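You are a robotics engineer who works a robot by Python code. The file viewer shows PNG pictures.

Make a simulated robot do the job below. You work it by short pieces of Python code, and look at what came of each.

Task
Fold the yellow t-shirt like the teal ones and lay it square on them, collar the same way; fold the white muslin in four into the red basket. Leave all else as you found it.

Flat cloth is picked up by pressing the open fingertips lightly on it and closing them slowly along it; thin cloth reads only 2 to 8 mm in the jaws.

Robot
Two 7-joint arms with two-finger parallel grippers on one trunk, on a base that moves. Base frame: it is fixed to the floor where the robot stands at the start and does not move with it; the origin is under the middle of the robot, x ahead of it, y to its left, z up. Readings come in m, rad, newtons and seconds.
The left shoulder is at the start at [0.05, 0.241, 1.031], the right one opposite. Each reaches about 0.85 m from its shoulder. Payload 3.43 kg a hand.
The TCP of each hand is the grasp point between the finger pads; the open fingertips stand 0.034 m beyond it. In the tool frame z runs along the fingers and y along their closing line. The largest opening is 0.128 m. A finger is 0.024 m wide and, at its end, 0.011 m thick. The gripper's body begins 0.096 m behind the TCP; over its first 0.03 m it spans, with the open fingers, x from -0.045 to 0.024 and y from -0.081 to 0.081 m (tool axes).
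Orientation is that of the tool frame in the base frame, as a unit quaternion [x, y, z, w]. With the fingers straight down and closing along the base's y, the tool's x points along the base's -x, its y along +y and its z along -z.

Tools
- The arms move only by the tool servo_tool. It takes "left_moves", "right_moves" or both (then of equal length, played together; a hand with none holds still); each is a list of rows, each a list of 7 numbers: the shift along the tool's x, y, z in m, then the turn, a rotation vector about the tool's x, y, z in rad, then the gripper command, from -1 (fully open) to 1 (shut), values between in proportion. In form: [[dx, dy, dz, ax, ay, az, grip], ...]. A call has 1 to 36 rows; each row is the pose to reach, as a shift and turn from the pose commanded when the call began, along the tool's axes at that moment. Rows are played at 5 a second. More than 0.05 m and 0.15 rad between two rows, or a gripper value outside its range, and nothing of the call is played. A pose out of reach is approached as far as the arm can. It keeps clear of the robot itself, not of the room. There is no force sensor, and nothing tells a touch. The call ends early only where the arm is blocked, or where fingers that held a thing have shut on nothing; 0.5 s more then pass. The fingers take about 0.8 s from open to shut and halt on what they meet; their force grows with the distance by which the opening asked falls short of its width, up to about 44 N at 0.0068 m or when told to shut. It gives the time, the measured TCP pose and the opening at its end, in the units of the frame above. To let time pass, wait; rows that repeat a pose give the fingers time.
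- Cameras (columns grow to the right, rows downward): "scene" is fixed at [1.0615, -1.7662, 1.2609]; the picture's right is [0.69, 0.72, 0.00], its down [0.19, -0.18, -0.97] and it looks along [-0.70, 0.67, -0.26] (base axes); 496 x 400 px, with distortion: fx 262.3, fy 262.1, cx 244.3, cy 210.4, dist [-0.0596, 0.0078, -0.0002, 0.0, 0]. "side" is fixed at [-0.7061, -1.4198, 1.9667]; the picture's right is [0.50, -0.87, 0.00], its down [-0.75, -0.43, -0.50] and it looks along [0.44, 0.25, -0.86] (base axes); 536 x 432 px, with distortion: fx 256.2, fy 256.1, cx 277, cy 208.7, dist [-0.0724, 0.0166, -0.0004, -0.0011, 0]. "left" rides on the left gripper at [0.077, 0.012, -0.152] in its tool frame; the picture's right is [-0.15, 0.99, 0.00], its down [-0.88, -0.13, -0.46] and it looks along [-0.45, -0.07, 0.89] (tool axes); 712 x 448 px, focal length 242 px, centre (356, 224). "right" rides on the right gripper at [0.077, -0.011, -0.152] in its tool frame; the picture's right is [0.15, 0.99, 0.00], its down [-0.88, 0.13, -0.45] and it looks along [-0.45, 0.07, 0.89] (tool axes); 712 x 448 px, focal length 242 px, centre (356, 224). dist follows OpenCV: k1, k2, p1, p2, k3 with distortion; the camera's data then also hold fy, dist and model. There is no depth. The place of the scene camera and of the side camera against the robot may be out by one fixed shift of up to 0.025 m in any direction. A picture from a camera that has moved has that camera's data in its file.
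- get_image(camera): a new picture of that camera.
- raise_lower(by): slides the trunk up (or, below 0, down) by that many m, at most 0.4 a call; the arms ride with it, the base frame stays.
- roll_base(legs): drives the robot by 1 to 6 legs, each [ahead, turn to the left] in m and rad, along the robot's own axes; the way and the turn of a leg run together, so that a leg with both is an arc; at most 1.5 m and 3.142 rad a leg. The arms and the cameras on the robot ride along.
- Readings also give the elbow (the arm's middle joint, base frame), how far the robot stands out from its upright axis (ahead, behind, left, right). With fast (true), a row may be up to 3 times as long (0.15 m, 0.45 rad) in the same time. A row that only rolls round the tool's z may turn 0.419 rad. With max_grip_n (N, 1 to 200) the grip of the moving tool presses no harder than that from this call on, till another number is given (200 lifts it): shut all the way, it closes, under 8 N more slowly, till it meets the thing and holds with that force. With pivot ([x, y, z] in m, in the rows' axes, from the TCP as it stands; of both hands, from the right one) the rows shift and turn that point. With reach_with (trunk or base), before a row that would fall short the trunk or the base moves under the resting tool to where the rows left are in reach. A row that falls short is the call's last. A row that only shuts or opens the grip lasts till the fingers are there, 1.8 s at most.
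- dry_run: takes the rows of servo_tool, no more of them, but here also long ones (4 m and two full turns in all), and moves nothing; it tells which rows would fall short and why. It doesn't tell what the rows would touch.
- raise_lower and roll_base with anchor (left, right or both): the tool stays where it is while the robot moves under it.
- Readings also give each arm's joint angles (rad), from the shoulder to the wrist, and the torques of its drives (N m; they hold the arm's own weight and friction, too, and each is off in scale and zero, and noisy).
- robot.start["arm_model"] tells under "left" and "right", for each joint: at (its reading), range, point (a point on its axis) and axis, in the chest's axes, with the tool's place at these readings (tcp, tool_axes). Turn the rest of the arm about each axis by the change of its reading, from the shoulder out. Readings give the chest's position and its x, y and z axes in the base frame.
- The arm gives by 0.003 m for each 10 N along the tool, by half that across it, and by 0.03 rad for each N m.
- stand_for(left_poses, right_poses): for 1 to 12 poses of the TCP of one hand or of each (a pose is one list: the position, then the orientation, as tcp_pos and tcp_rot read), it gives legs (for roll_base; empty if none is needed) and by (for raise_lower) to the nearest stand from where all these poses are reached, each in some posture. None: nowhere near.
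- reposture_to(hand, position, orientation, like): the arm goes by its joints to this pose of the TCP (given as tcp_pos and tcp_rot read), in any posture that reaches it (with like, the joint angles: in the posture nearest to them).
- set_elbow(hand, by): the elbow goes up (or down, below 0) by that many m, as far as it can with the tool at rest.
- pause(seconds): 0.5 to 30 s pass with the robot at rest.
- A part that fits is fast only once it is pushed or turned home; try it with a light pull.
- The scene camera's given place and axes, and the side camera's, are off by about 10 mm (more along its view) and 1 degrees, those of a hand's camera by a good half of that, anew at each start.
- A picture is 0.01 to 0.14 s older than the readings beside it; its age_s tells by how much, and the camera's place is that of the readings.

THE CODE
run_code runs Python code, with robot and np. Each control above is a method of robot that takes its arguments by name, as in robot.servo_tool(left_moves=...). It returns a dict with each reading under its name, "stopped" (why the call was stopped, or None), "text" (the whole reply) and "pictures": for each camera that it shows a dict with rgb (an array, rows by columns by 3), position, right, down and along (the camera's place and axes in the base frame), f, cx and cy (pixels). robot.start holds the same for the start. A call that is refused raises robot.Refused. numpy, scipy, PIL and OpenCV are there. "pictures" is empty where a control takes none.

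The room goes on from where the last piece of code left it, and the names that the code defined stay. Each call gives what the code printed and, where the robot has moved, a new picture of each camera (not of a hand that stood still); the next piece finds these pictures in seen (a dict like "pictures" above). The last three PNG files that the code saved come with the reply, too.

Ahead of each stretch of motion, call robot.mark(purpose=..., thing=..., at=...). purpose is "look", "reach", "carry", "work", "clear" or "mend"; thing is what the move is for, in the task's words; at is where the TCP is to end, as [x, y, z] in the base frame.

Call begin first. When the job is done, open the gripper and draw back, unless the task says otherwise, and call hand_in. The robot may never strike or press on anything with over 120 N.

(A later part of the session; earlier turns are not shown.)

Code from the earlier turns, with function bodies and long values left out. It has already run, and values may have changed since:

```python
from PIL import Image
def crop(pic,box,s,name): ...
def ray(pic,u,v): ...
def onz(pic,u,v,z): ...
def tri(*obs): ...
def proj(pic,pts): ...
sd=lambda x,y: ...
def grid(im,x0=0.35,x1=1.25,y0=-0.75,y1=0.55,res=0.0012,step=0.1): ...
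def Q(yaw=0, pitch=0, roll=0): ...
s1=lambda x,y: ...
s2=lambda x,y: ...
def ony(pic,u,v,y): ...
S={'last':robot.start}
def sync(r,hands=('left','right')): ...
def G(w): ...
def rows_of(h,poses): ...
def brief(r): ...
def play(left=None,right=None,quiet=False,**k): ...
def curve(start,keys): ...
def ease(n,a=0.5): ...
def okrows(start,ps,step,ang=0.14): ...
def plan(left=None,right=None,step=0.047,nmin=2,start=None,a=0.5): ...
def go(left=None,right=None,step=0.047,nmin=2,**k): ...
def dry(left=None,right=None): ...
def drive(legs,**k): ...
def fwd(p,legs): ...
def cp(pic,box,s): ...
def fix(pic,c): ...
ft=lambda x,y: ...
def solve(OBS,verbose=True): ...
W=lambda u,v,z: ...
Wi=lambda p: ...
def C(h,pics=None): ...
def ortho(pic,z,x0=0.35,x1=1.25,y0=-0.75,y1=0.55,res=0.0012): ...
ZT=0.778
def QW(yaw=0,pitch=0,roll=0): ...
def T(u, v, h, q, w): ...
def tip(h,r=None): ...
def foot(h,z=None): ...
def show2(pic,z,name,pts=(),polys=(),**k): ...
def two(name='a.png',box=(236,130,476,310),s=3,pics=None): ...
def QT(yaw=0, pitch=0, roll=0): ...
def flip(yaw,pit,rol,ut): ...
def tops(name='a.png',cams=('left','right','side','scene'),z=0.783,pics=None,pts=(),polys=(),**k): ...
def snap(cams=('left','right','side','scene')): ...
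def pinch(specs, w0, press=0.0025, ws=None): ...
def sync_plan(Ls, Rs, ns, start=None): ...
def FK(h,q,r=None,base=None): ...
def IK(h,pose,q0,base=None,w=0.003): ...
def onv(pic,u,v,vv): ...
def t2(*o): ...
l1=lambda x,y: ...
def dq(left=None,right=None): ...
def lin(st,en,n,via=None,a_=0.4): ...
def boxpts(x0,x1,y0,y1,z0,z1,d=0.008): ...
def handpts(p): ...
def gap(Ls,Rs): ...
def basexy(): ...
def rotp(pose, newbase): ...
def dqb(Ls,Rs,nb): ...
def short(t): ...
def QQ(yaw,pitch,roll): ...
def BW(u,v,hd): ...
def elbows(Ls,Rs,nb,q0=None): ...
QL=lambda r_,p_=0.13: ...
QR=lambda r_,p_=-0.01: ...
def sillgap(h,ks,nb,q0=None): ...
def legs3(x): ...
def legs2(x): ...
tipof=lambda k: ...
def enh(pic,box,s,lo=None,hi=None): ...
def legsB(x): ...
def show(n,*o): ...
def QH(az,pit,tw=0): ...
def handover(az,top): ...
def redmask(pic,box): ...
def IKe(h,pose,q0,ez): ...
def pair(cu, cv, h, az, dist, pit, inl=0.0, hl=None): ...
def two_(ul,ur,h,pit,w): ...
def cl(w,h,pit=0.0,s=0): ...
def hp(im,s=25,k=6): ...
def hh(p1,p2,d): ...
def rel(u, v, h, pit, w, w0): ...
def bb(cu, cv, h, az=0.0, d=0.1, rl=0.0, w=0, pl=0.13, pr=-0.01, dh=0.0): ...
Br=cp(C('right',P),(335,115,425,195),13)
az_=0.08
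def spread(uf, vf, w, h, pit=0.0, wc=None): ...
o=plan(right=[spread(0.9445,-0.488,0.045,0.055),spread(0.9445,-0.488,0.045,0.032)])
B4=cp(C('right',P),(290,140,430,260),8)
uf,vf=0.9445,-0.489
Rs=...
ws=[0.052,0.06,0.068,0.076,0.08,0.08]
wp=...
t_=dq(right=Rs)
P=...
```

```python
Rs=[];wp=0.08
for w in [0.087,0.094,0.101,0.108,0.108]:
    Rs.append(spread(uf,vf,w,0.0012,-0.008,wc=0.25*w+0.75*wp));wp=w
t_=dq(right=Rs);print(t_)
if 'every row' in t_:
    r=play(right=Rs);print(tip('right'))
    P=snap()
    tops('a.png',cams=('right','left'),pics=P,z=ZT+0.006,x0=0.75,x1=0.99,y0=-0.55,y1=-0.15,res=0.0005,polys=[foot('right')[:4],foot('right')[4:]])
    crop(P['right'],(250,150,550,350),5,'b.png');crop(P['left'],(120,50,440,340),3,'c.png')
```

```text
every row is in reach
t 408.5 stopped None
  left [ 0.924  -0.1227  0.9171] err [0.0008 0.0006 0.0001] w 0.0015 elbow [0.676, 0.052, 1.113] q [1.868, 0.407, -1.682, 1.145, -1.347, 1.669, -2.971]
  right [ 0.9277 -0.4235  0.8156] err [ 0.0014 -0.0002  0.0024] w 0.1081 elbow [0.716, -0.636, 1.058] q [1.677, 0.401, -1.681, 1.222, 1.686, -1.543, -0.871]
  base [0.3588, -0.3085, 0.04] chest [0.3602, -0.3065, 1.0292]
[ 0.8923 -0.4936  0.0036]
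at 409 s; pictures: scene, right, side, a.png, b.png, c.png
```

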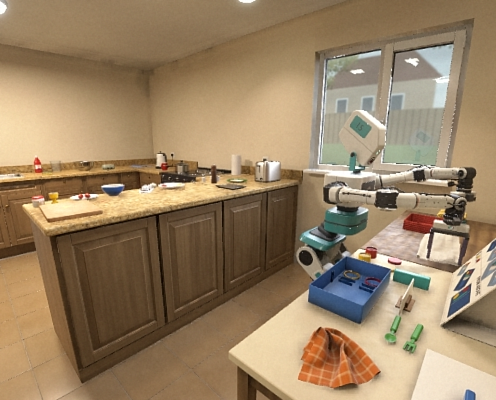

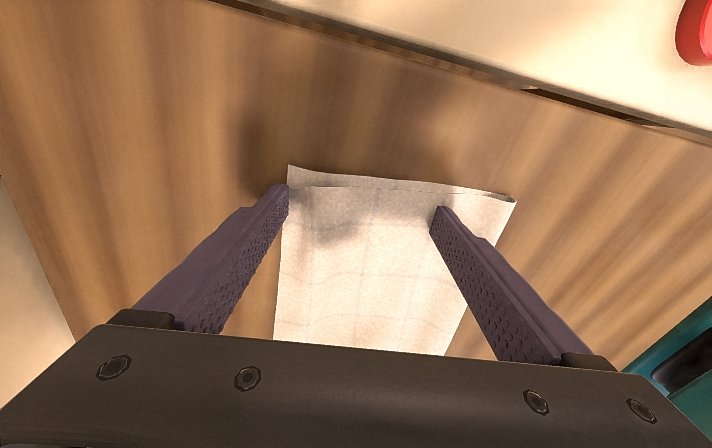

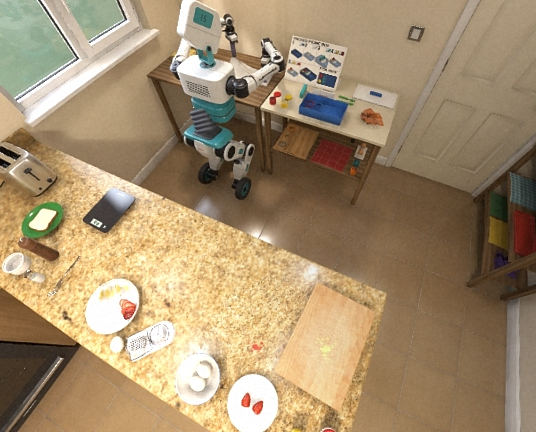

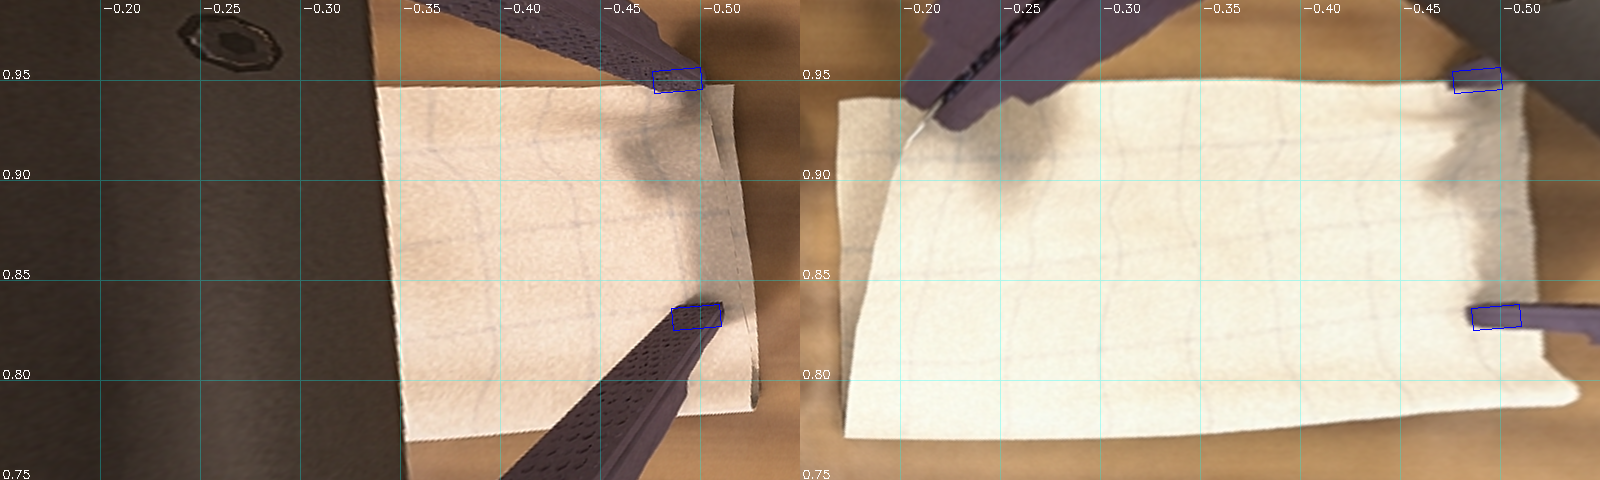

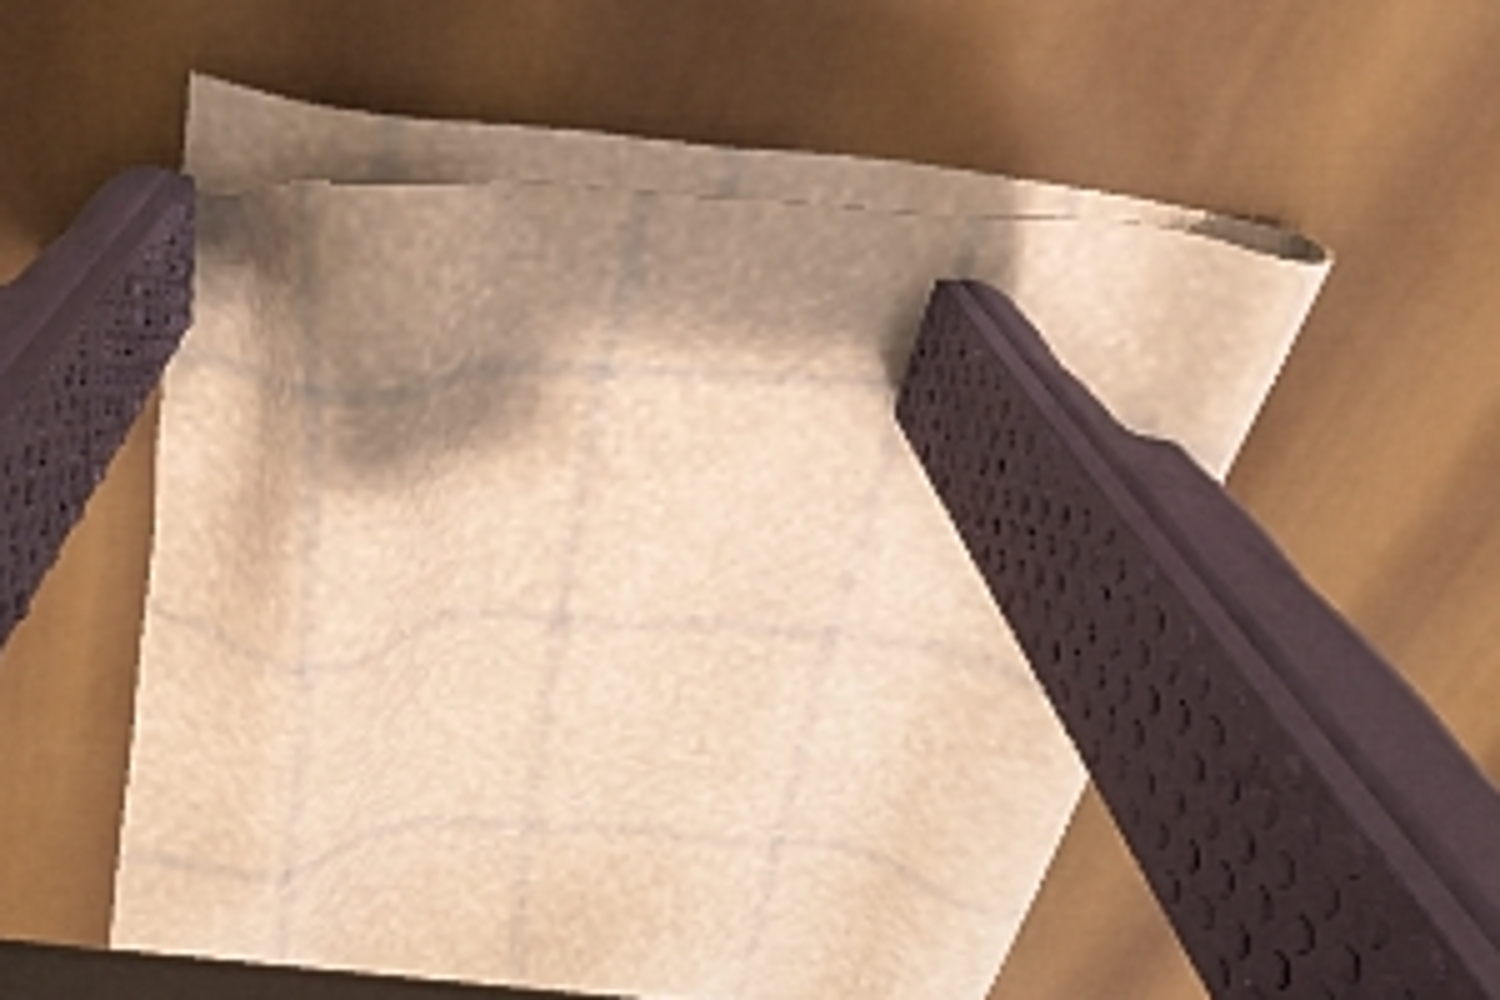

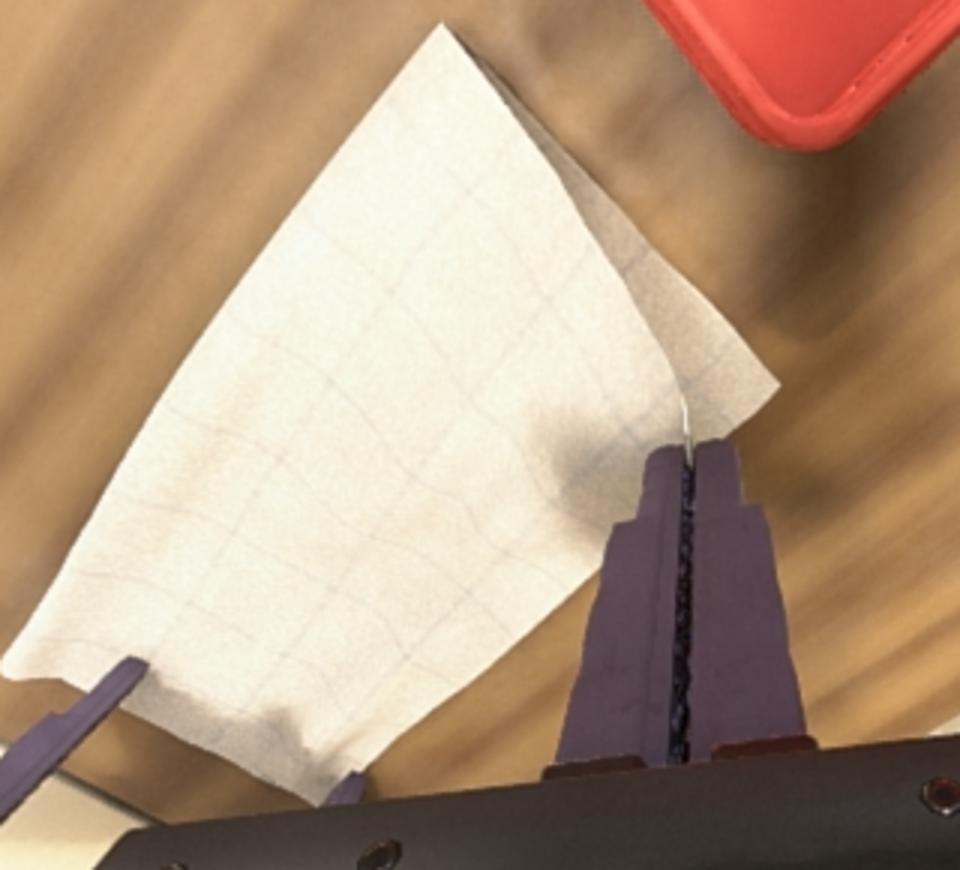

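```python
robot.mark(purpose='mend',thing='white muslin',at=[float(x) for x in W(0.936,-0.168,ZT+0.046)])
Lk=[T(0.924,-0.18,0.062,QT(-0.56,-0.03,-0.06),0),T(0.931,-0.173,0.028,QT(-0.52,-0.1,-0.14),0),T(0.931,-0.172,0.013,QT(-0.5,-0.14,-0.2),0)]
o=sync_plan(Lk,None,[3,2,2])
t_=dq(**o);print(t_)
if 'every row' in t_:
    r=play(**o)
    P=snap()
    tops('a.png',cams=('left','right'),pics=P,z=ZT+0.006,x0=0.75,x1=0.99,y0=-0.55,y1=-0.13,res=0.0005,polys=[foot('left')[:4],foot('left')[4:]])
    crop(P['left'],(190,50,440,300),4,'c.png')
```

```text
left hand would fall short: row 3, 4, 5, 6, 7 (row 3: joint 7 at its end (1 is at the shoulder); short by 0.005 m and 0.017 rad; another posture of the arm reaches the last pose; with reach_with the robot looks for a place from which the rows are in reach)
at 409 s; pictures: scene, side
```

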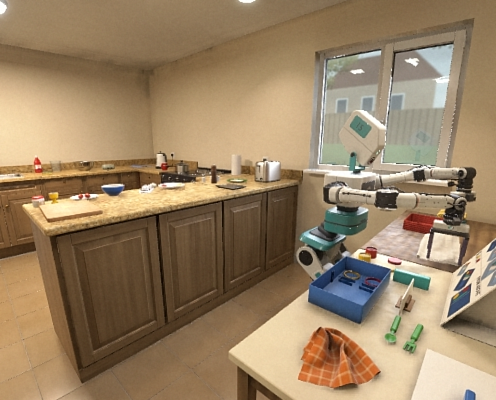

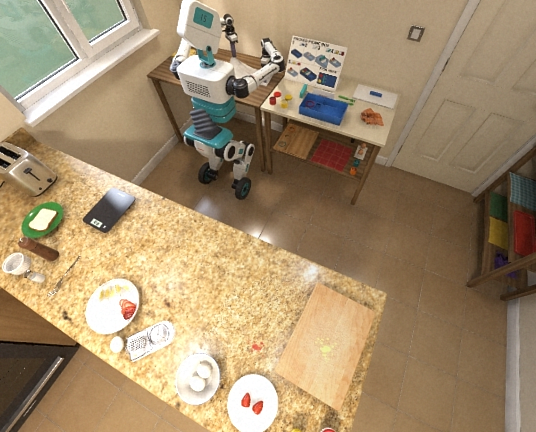

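```python
for yw,pt in ((-0.45,0.0),(-0.38,0.0),(-0.3,0.0)):
    Lk=[T(0.924,-0.18,0.062,QT(-0.6*0.4+yw*0.6,0.02,-0.08),0),T(0.931,-0.173,0.028,QT(yw,pt,-0.18),0),T(0.931,-0.172,0.013,QT(yw,pt,-0.25),0)]
    o=sync_plan(Lk,None,[3,2,2])
    t_=dq(**o);print(yw,t_[:90])
    if 'every row' in t_: break
if 'every row' in t_:
    r=play(**o)
    P=snap()
    tops('a.png',cams=('left','right'),pics=P,z=ZT+0.006,x0=0.75,x1=0.99,y0=-0.55,y1=-0.13,res=0.0005,polys=[foot('left')[:4],foot('left')[4:]])
    crop(P['left'],(190,50,440,300),4,'c.png')
```

```text
-0.45 every row is in reach
t 410.9 stopped None
  left [ 0.9416 -0.0911  0.8243] err [0.0008 0.0004 0.0004] w 0.0015 elbow [0.667, 0.096, 1.046] q [1.621, 0.564, -1.595, 1.117, -1.328, 1.456, -3.011]
  right [ 0.9275 -0.4237  0.8156] err [ 0.0012 -0.0004  0.0024] w 0.1081 elbow [0.716, -0.636, 1.06] q [1.67, 0.401, -1.682, 1.222, 1.682, -1.536, -0.871]
  base [0.3588, -0.3085, 0.04] chest [0.3601, -0.3066, 1.0329]
at 411 s; pictures: scene, left, side, a.png, c.png
```

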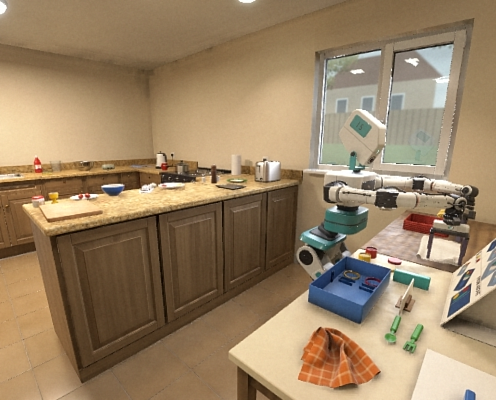

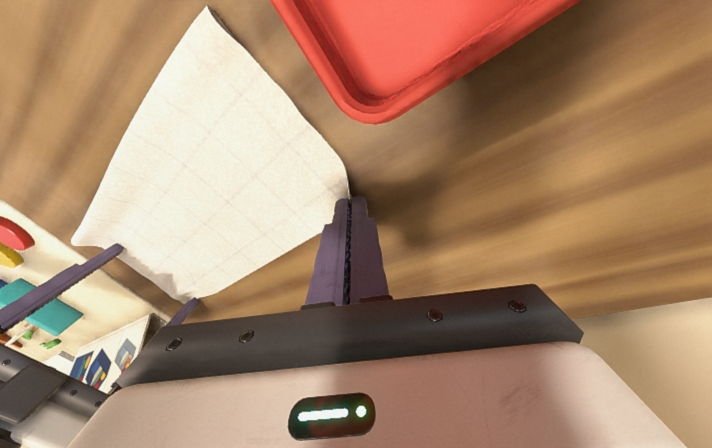

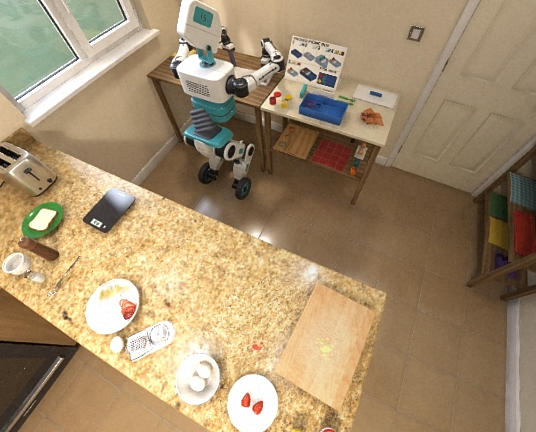

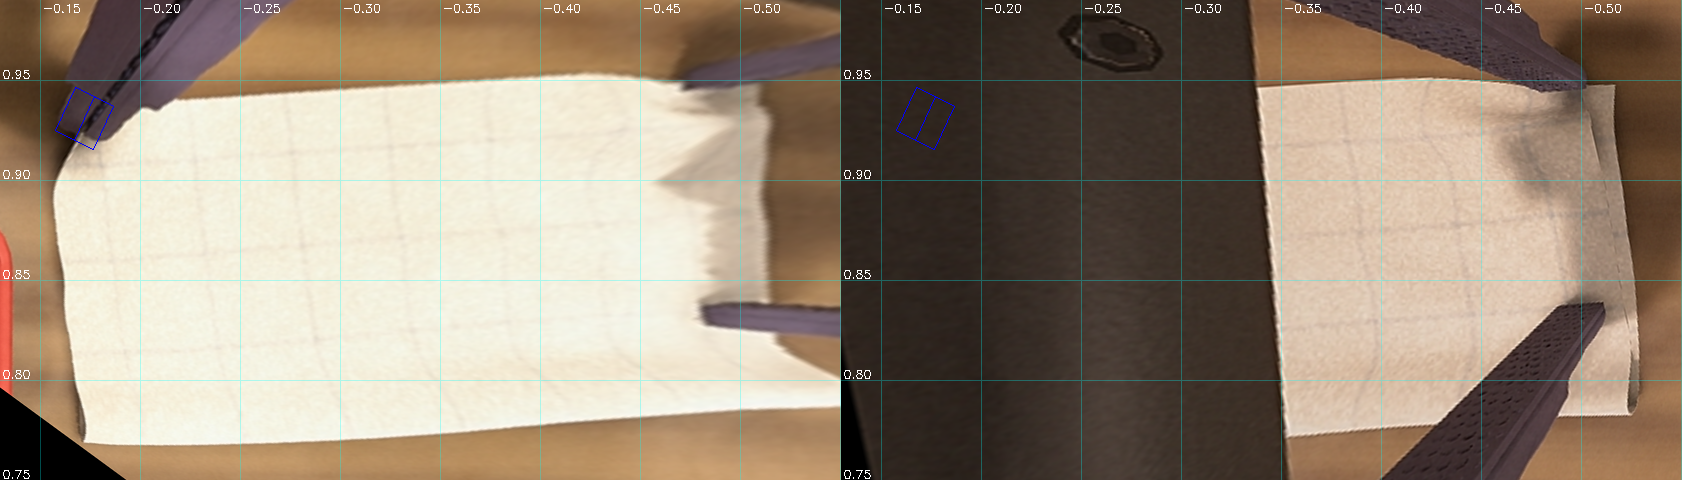

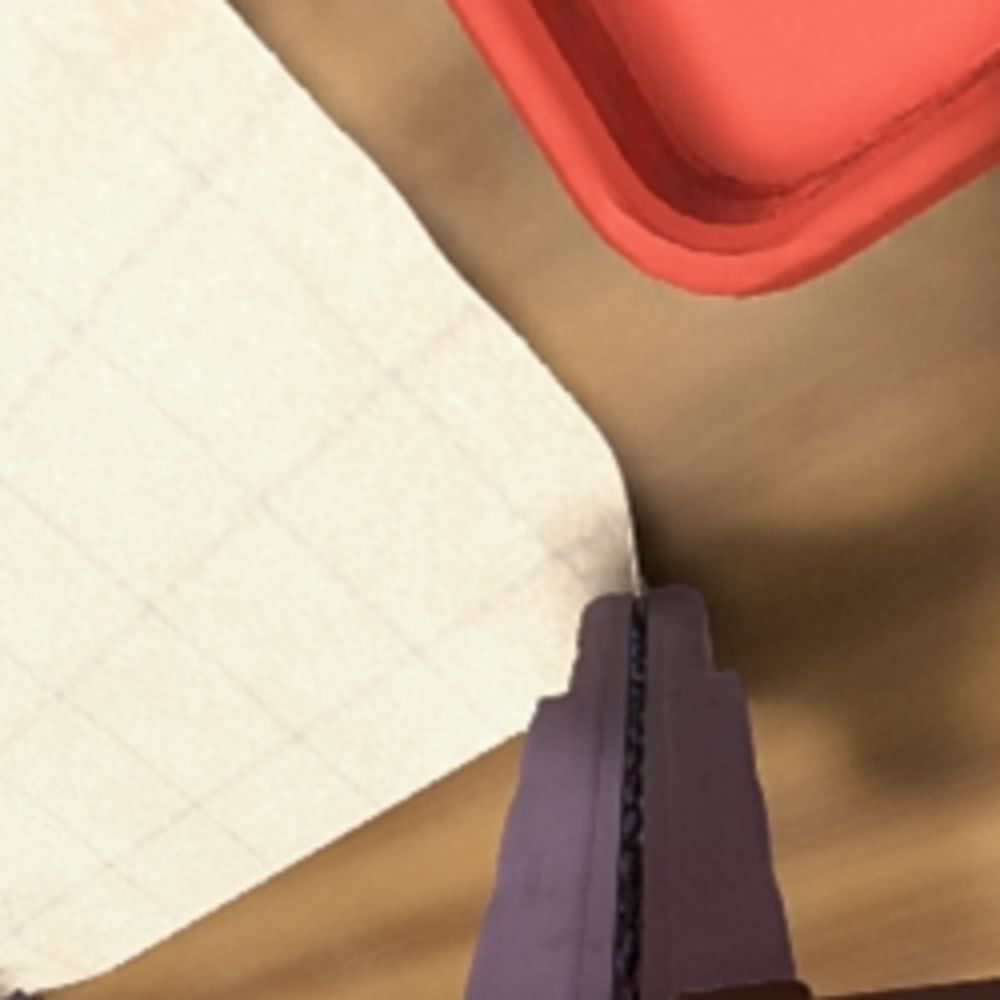

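```python
robot.mark(purpose='clear',thing='white muslin',at=[float(x) for x in W(0.93,-0.17,ZT+0.08)])
qq=QT(-0.45,0,-0.25)
L0=[T(0.934,-0.166,0.015,qq,0.016),T(0.937,-0.161,0.018,qq,0.028),T(0.937,-0.16,0.024,qq,0.032),T(0.934,-0.163,0.042,QT(-0.42,0.02,-0.2),0.036)]
R0=[spread(uf,vf,0.108,0.0012,-0.008),spread(uf,vf,0.108,0.006,-0.008),spread(uf,vf,0.108,0.016,0),spread(uf,vf,0.108,0.036,0)]
k1=bb(0.86,-0.3405,0.04,0.06,w=0.042,d=0.12,pl=0.06,pr=-0.01)
st={'left':L0[-1],'right':R0[-1]}
mid=(T(0.875,-0.215,0.075,QT(-0.22,0.05,-0.08),0.04),T(0.91,-0.46,0.07,QT(2.4,0,0),0.06))
mid2=(T(0.80,-0.315,0.066,QT(0.04,0.07,0),0.042),T(0.926,-0.37,0.064,QT(3.12,-0.01,0),0.042))
o=sync_plan([mid[0],mid2[0],k1[0]],[mid[1],mid2[1],k1[1]],[6,6,3],start=st)
g_=gap(o['left'],o['right']);print(g_)
t_=dq(L0+o['left'],R0+o['right']);print(t_)
if 'every row' in t_ and g_.min()>0.02:
    r=play(L0,R0,quiet=True)
    robot.mark(purpose='reach',thing='white muslin',at=[float(x) for x in W(0.86,-0.3405,ZT+0.037)])
    r=play(**o)
    P=snap()
    tops('a.png',cams=('left','right'),pics=P,z=0.784,x0=0.74,x1=0.99,y0=-0.56,y1=-0.13,res=0.0005,polys=[foot('left')[:4],foot('left')[4:],foot('right')[:4],foot('right')[4:]])
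```

```text
[0.198 0.177 0.155 0.131 0.108 0.085 0.063 0.047 0.039 0.037 0.04  0.043 0.043 0.041 0.038]
left hand would fall short: row 3 (row 3: joint 7 at its end (1 is at the shoulder); short by 0.006 m and 0.017 rad; another posture of the arm reaches the last pose; with reach_with the robot looks for a place from which the rows are in reach)
at 411 s; pictures: scene, side
```

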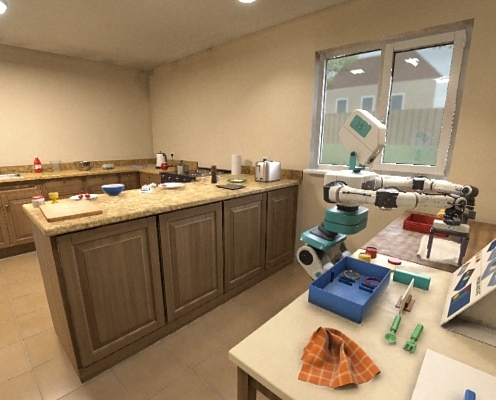

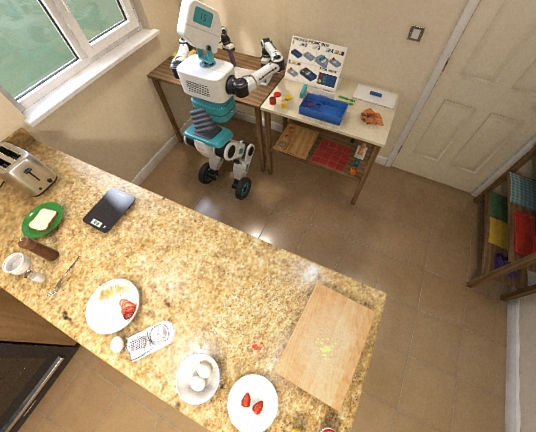

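```python
L0=[T(0.934,-0.166,0.015,QT(-0.42,0,-0.25),0.016),T(0.937,-0.161,0.018,QT(-0.39,0,-0.25),0.028),T(0.937,-0.16,0.024,QT(-0.36,0.01,-0.24),0.032),T(0.934,-0.163,0.042,QT(-0.33,0.02,-0.2),0.036)]
st={'left':L0[-1],'right':R0[-1]}
o=sync_plan([mid[0],mid2[0],k1[0]],[mid[1],mid2[1],k1[1]],[6,6,3],start=st)
g_=gap(o['left'],o['right']);print(g_)
t_=dq(L0+o['left'],R0+o['right']);print(t_)
if 'every row' in t_ and g_.min()>0.02:
    r=play(L0,R0,quiet=True)
    robot.mark(purpose='reach',thing='white muslin',at=[float(x) for x in W(0.86,-0.3405,ZT+0.037)])
    r=play(**o)
    P=snap()
    tops('a.png',cams=('left','right'),pics=P,z=0.784,x0=0.74,x1=0.99,y0=-0.56,y1=-0.13,res=0.0005,polys=[foot('left')[:4],foot('left')[4:],foot('right')[:4],foot('right')[4:]])
```

```text
[0.198 0.177 0.154 0.131 0.108 0.085 0.063 0.047 0.039 0.037 0.04  0.043 0.043 0.041 0.038]
every row is in reach
t 415.6 stopped None
  left [ 0.823  -0.2822  0.8517] err [ 0.0008 -0.0004 -0.0002] w 0.0422 elbow [0.698, -0.005, 1.099] q [1.799, 0.215, -1.684, 1.532, -1.405, 1.506, -1.744]
  right [ 0.9441 -0.2658  0.8516] err [ 0.0007 -0.0007 -0.0004] w 0.042 elbow [0.717, -0.457, 1.062] q [1.67, -0.183, -1.557, 0.532, 1.63, -1.663, -2.508]
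  base [0.3588, -0.3085, 0.04] chest [0.3603, -0.3067, 1.0316]
at 416 s; pictures: scene, right, left, side, a.png
```

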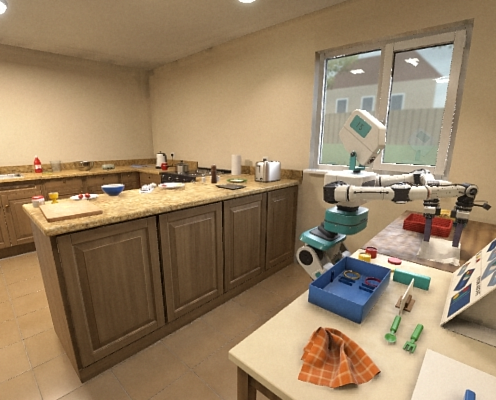

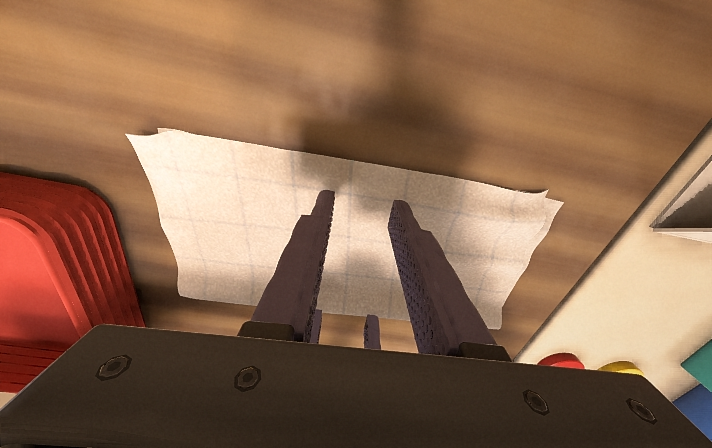

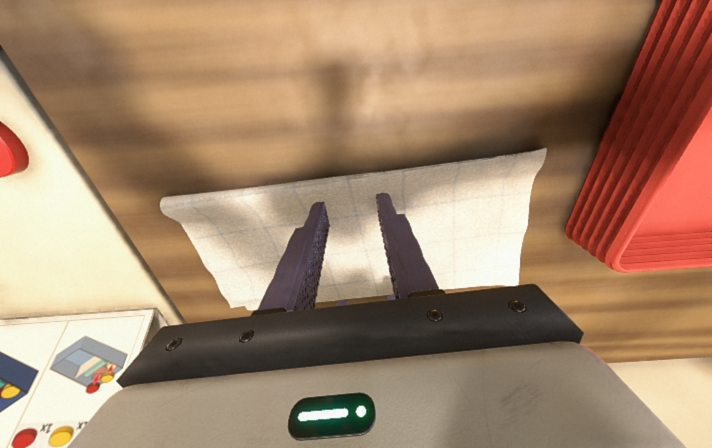

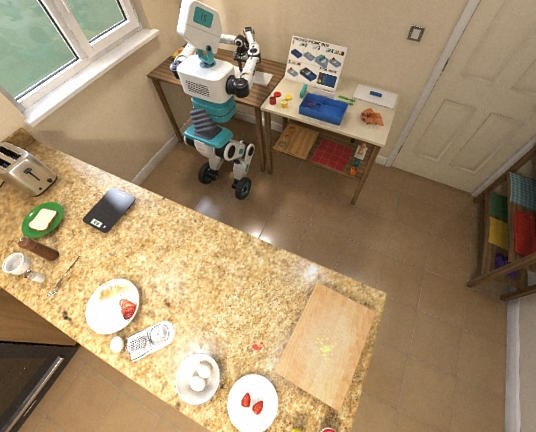

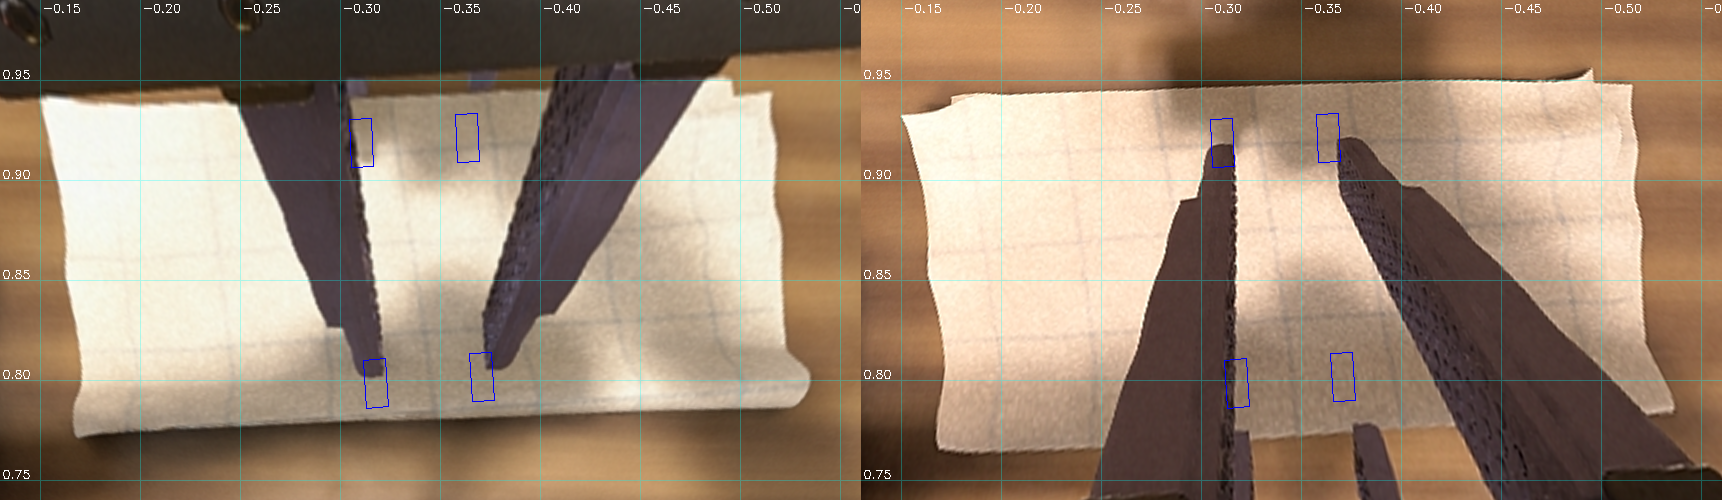

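```python
def pk(h,w,**k): return bb(0.859,-0.3405,h,0.06,w=w,d=0.122,pl=0.06,pr=-0.01,dh=0.0006,**k)
ks=[pk(0.022,0.042),pk(0.008,0.042),pk(0.002,0.042),pk(0.002,0.042)]+[pk(0.002,w) for w in (0.034,0.026,0.018,0.012,0)]
Ls=[k[0] for k in ks];Rs=[k[1] for k in ks]
t_=dq(Ls,Rs);print(t_)
if 'every row' in t_:
    r=play(Ls,Rs);print(tip('left'),tip('right'))
    P=snap()
    tops('a.png',cams=('left','right'),pics=P,z=0.784,x0=0.74,x1=0.99,y0=-0.56,y1=-0.13,res=0.0005)
    a=Image.fromarray(P['left']['rgb']).crop((280,150,430,270)).resize((900,720),Image.BICUBIC);b=Image.fromarray(P['right']['rgb']).crop((290,130,440,250)).resize((900,720),Image.BICUBIC)
    Image.fromarray(np.hstack([a,b])).save('b.png')
```

```text
every row is in reach
t 428.5 stopped None
  left [ 0.8207 -0.2823  0.8161] err [ 0.0005 -0.0003  0.0016] w 0.0023 elbow [0.7, -0.004, 1.085] q [1.759, 0.215, -1.74, 1.557, -1.442, 1.435, -1.719]
  right [ 0.944  -0.266   0.8158] err [ 0.0006 -0.001   0.0018] w 0.0025 elbow [0.719, -0.463, 1.047] q [1.63, -0.162, -1.634, 0.583, 1.665, -1.585, -2.484]
  base [0.3588, -0.3085, 0.04] chest [0.3599, -0.3067, 1.0302]
[ 0.7987 -0.3446  0.0042] [ 0.9205 -0.3379  0.0038]
at 429 s; pictures: scene, right, left, side, a.png, b.png
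```

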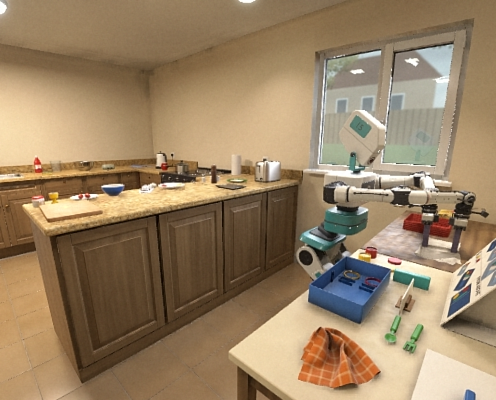

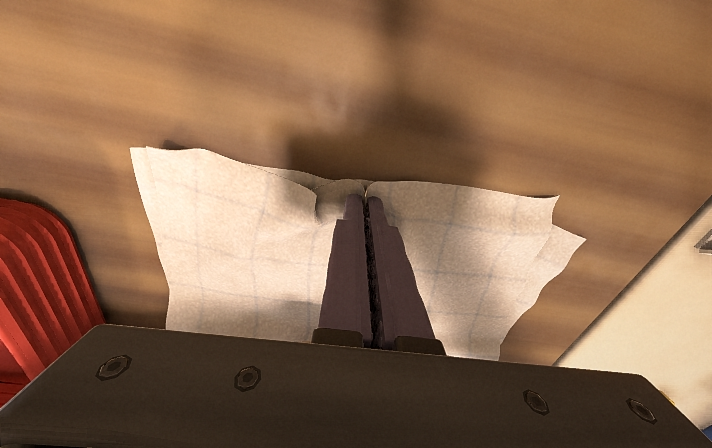

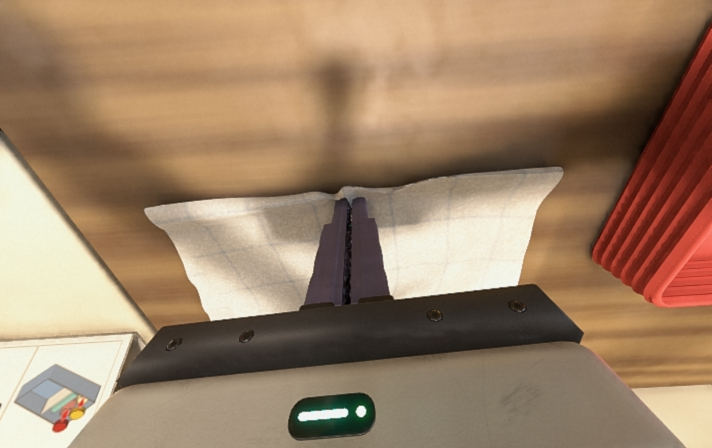

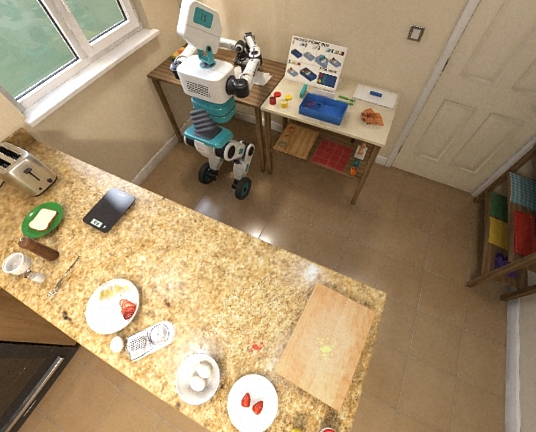

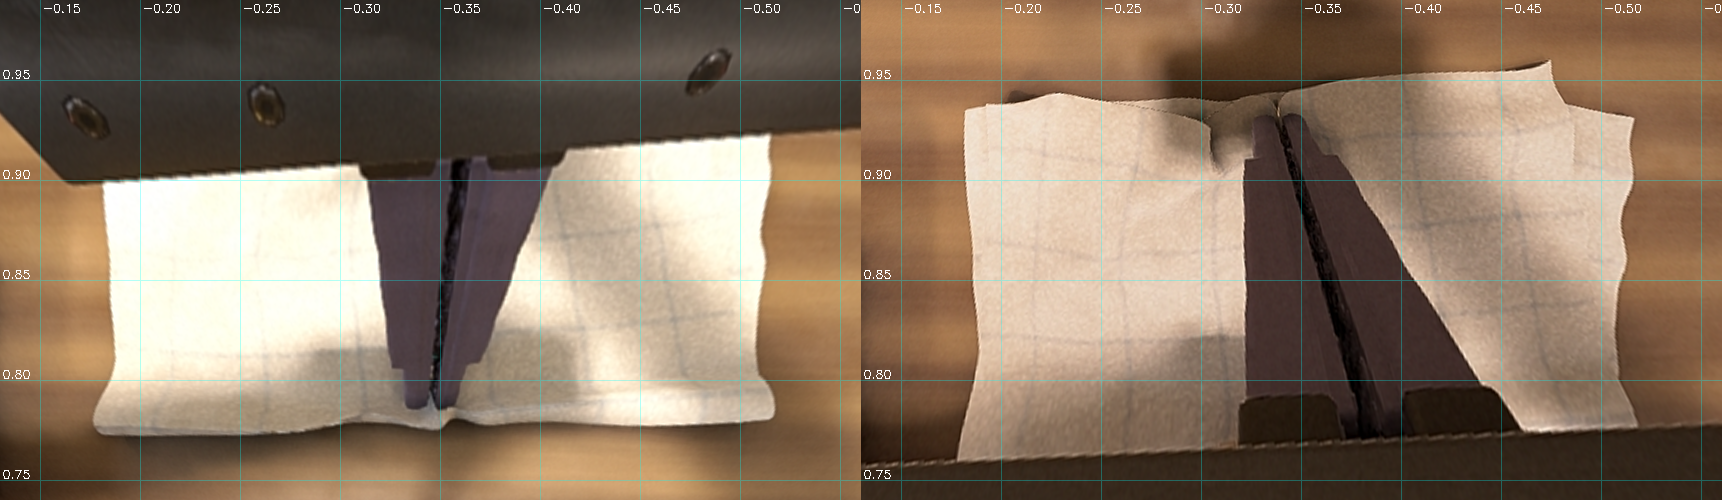

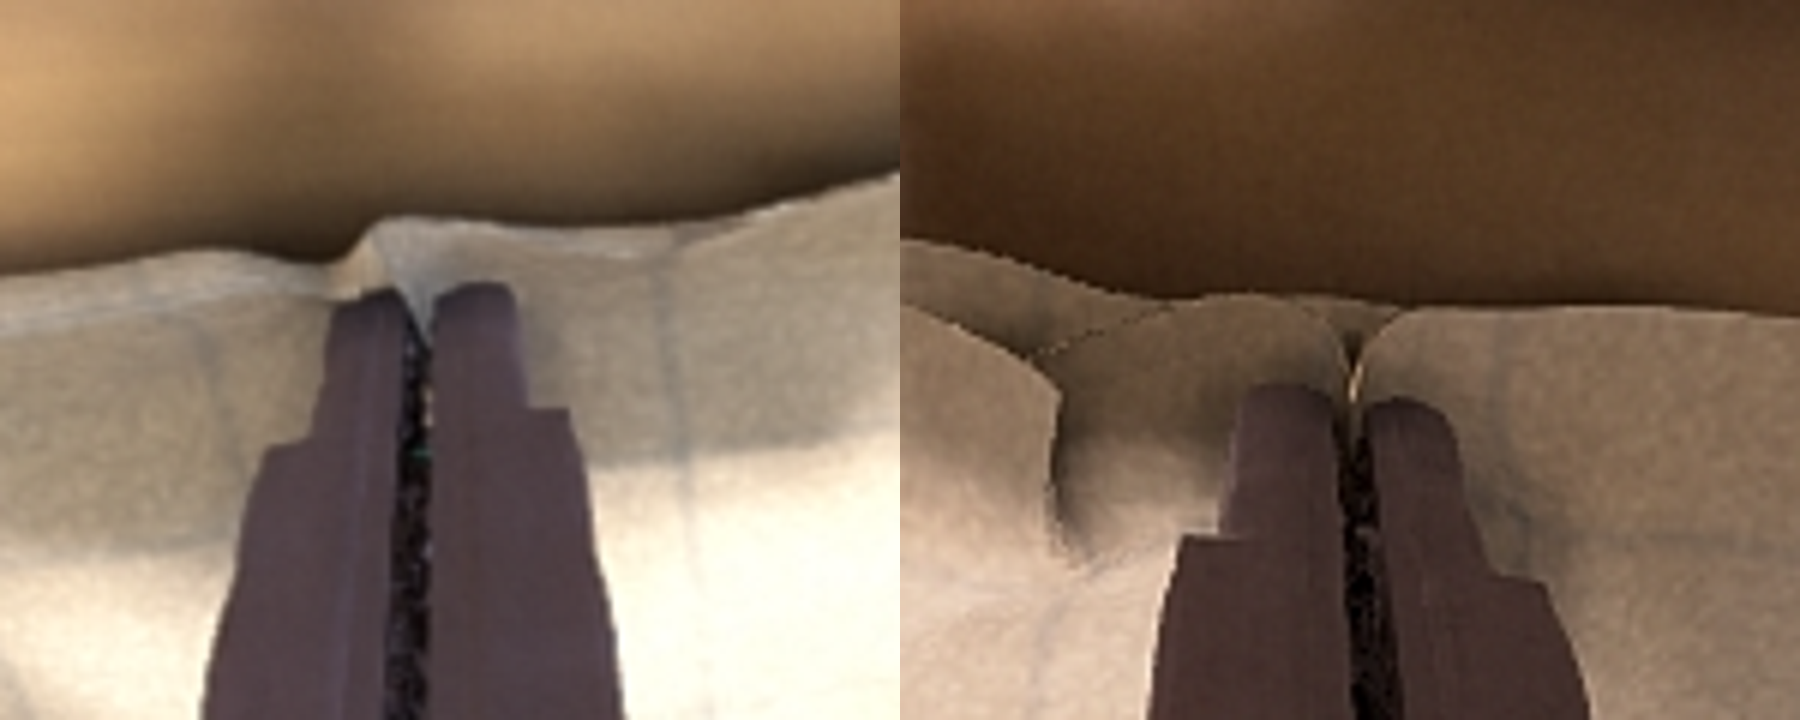

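```python
print(S['last']['text'][:1500])
P=snap()
crop(P['right'],(120,135,600,300),3,'a.png');Image.fromarray(enh(P['right'],(120,135,600,300),3,90,240)).save('b.png');crop(P['scene'],(405,215,475,272),14,'c.png')
```

```text
t: 428.5
left_tcp_pos: [0.8207, -0.2823, 0.8161]
left_tcp_rot: [-0.071, 0.997, 0.0, 0.031]
left_gripper_width: 0.0023
left_joint angles: [1.759, 0.215, -1.74, 1.557, -1.442, 1.435, -1.719]
left_joint torques: [12.05, 0.49, 4.47, -0.81, 0.04, 0.05, -0.03]
left_elbow: [0.7, -0.004, 1.085]
right_tcp_pos: [0.944, -0.266, 0.8158]
right_tcp_rot: [0.998, 0.064, -0.003, 0.001]
right_gripper_width: 0.0025
right_joint angles: [1.63, -0.162, -1.634, 0.583, 1.665, -1.585, -2.484]
right_joint torques: [14.61, -0.14, 3.33, 0.4, -0.12, -0.06, -0.04]
right_elbow: [0.719, -0.463, 1.047]
left joints allow a turn about the tool's z of: [1.222, -5.061]
right joints allow a turn about the tool's z of: [5.411, -0.524]
trunk travel left (down, up): [-0.202, 0.199]
robot x, y, heading: [0.3588, -0.3085, 0.04]
stands out: [0.68, 0.28, 0.35, 0.3]
chest position: [0.3599, -0.3067, 1.0302]
chest axes: [[0.9992, 0.0412, 0.0007], [-0.0412, 0.9992, 0.0001], [-0.0007, -0.0001, 1.0]]
at 429 s; pictures: a.png, b.png, c.png
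```

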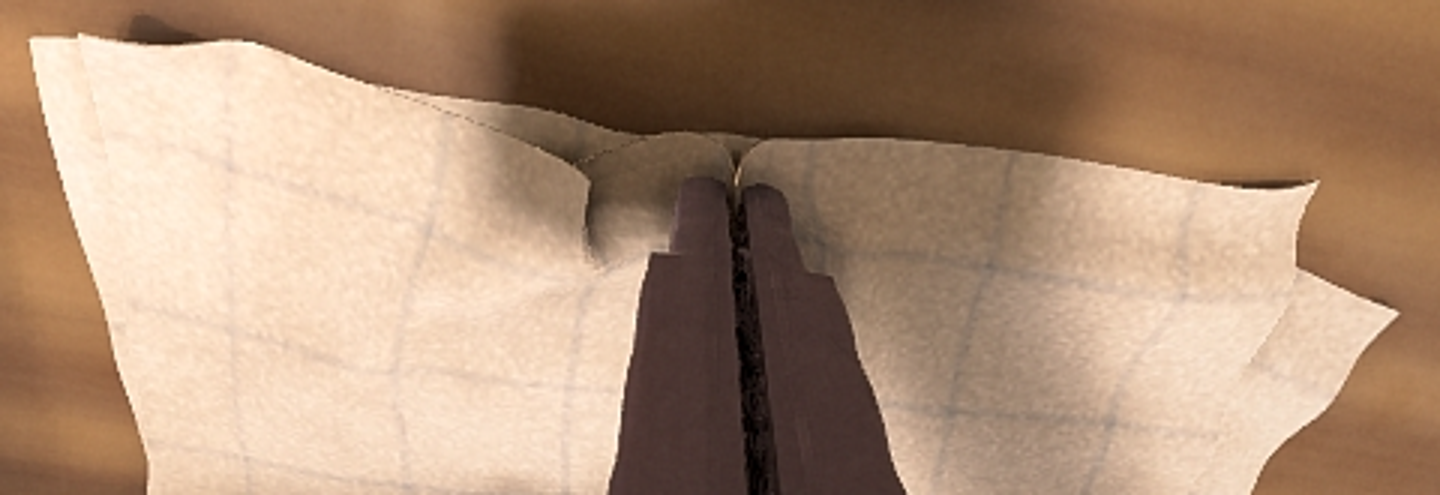

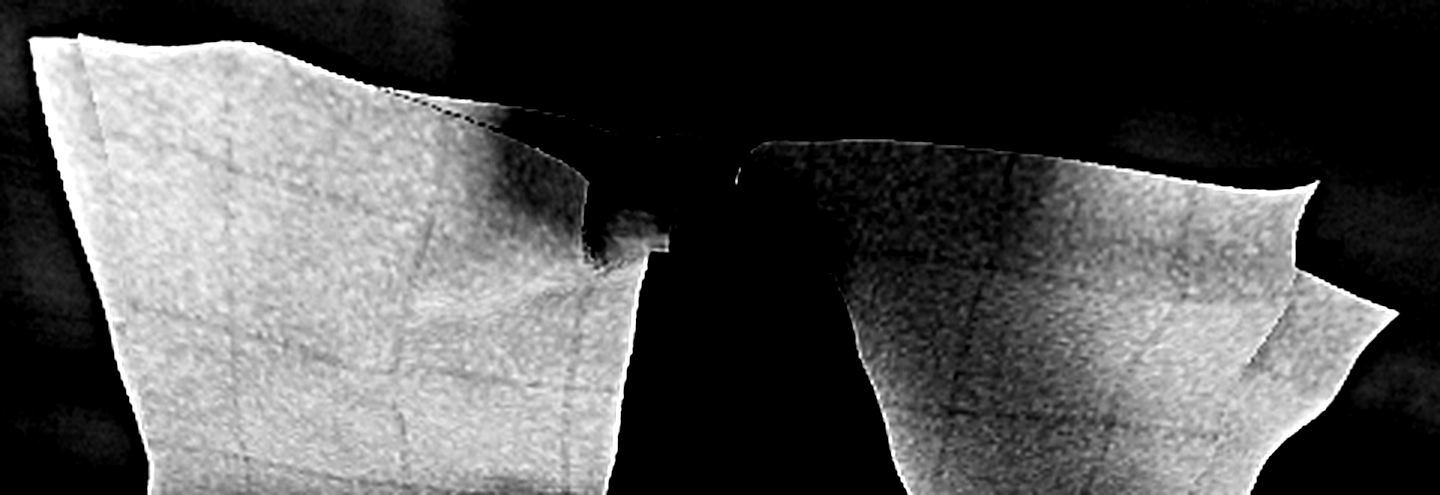

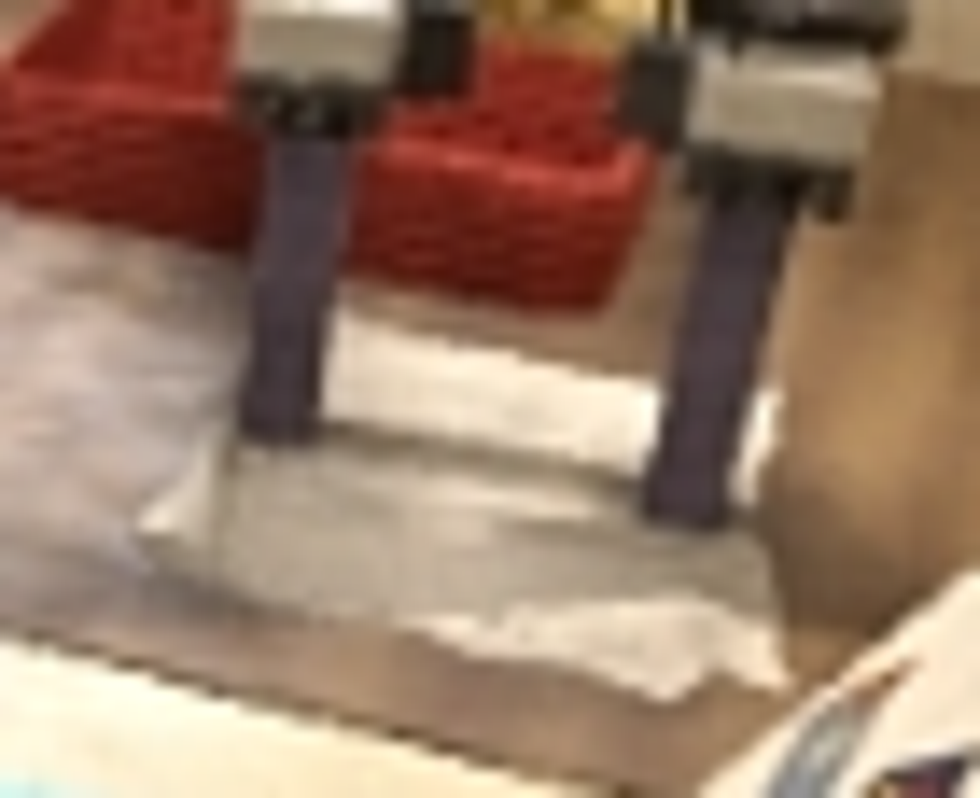

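```python
robot.mark(purpose='mend',thing='white muslin',at=[float(x) for x in W(0.92,-0.337,ZT+0.045)])
Rs=[pk(0.0025,w)[1] for w in (0.014,0.024,0.034,0.042,0.042)]+[pk(0.008,0.044)[1],pk(0.014,0.048)[1],pk(0.016,0.05)[1]]
Ls=[pk(h,0)[0] for h in (0.002,0.002,0.002,0.002,0.004,0.014,0.026,0.032)]
t_=dq(Ls,Rs);print(t_)
if 'every row' in t_:
    r=play(Ls,Rs);print(tip('left'),tip('right'))
    P=snap()
    tops('a.png',cams=('left','right'),pics=P,z=0.784,x0=0.74,x1=0.99,y0=-0.56,y1=-0.13,res=0.0005,polys=[foot('right')[:4],foot('right')[4:]])
    crop(P['right'],(120,125,600,345),3,'b.png');crop(P['left'],(150,150,570,320),4,'c.png')
```

```text
every row is in reach
t 436.4 stopped None
  left [ 0.8211 -0.2813  0.8448] err [0.0009 0.0007 0.0003] w 0.0021 elbow [0.698, -0.003, 1.098] q [1.803, 0.218, -1.703, 1.546, -1.401, 1.485, -1.733]
  right [ 0.9436 -0.2655  0.8277] err [ 0.0002 -0.0005 -0.0003] w 0.05 elbow [0.719, -0.462, 1.053] q [1.648, -0.166, -1.618, 0.578, 1.667, -1.607, -2.487]
  base [0.3588, -0.3085, 0.04] chest [0.3604, -0.3066, 1.0301]
[ 0.7991 -0.3436  0.0329] [ 0.9202 -0.3374  0.0157]
at 436 s; pictures: scene, right, left, side, a.png, b.png, c.png
```

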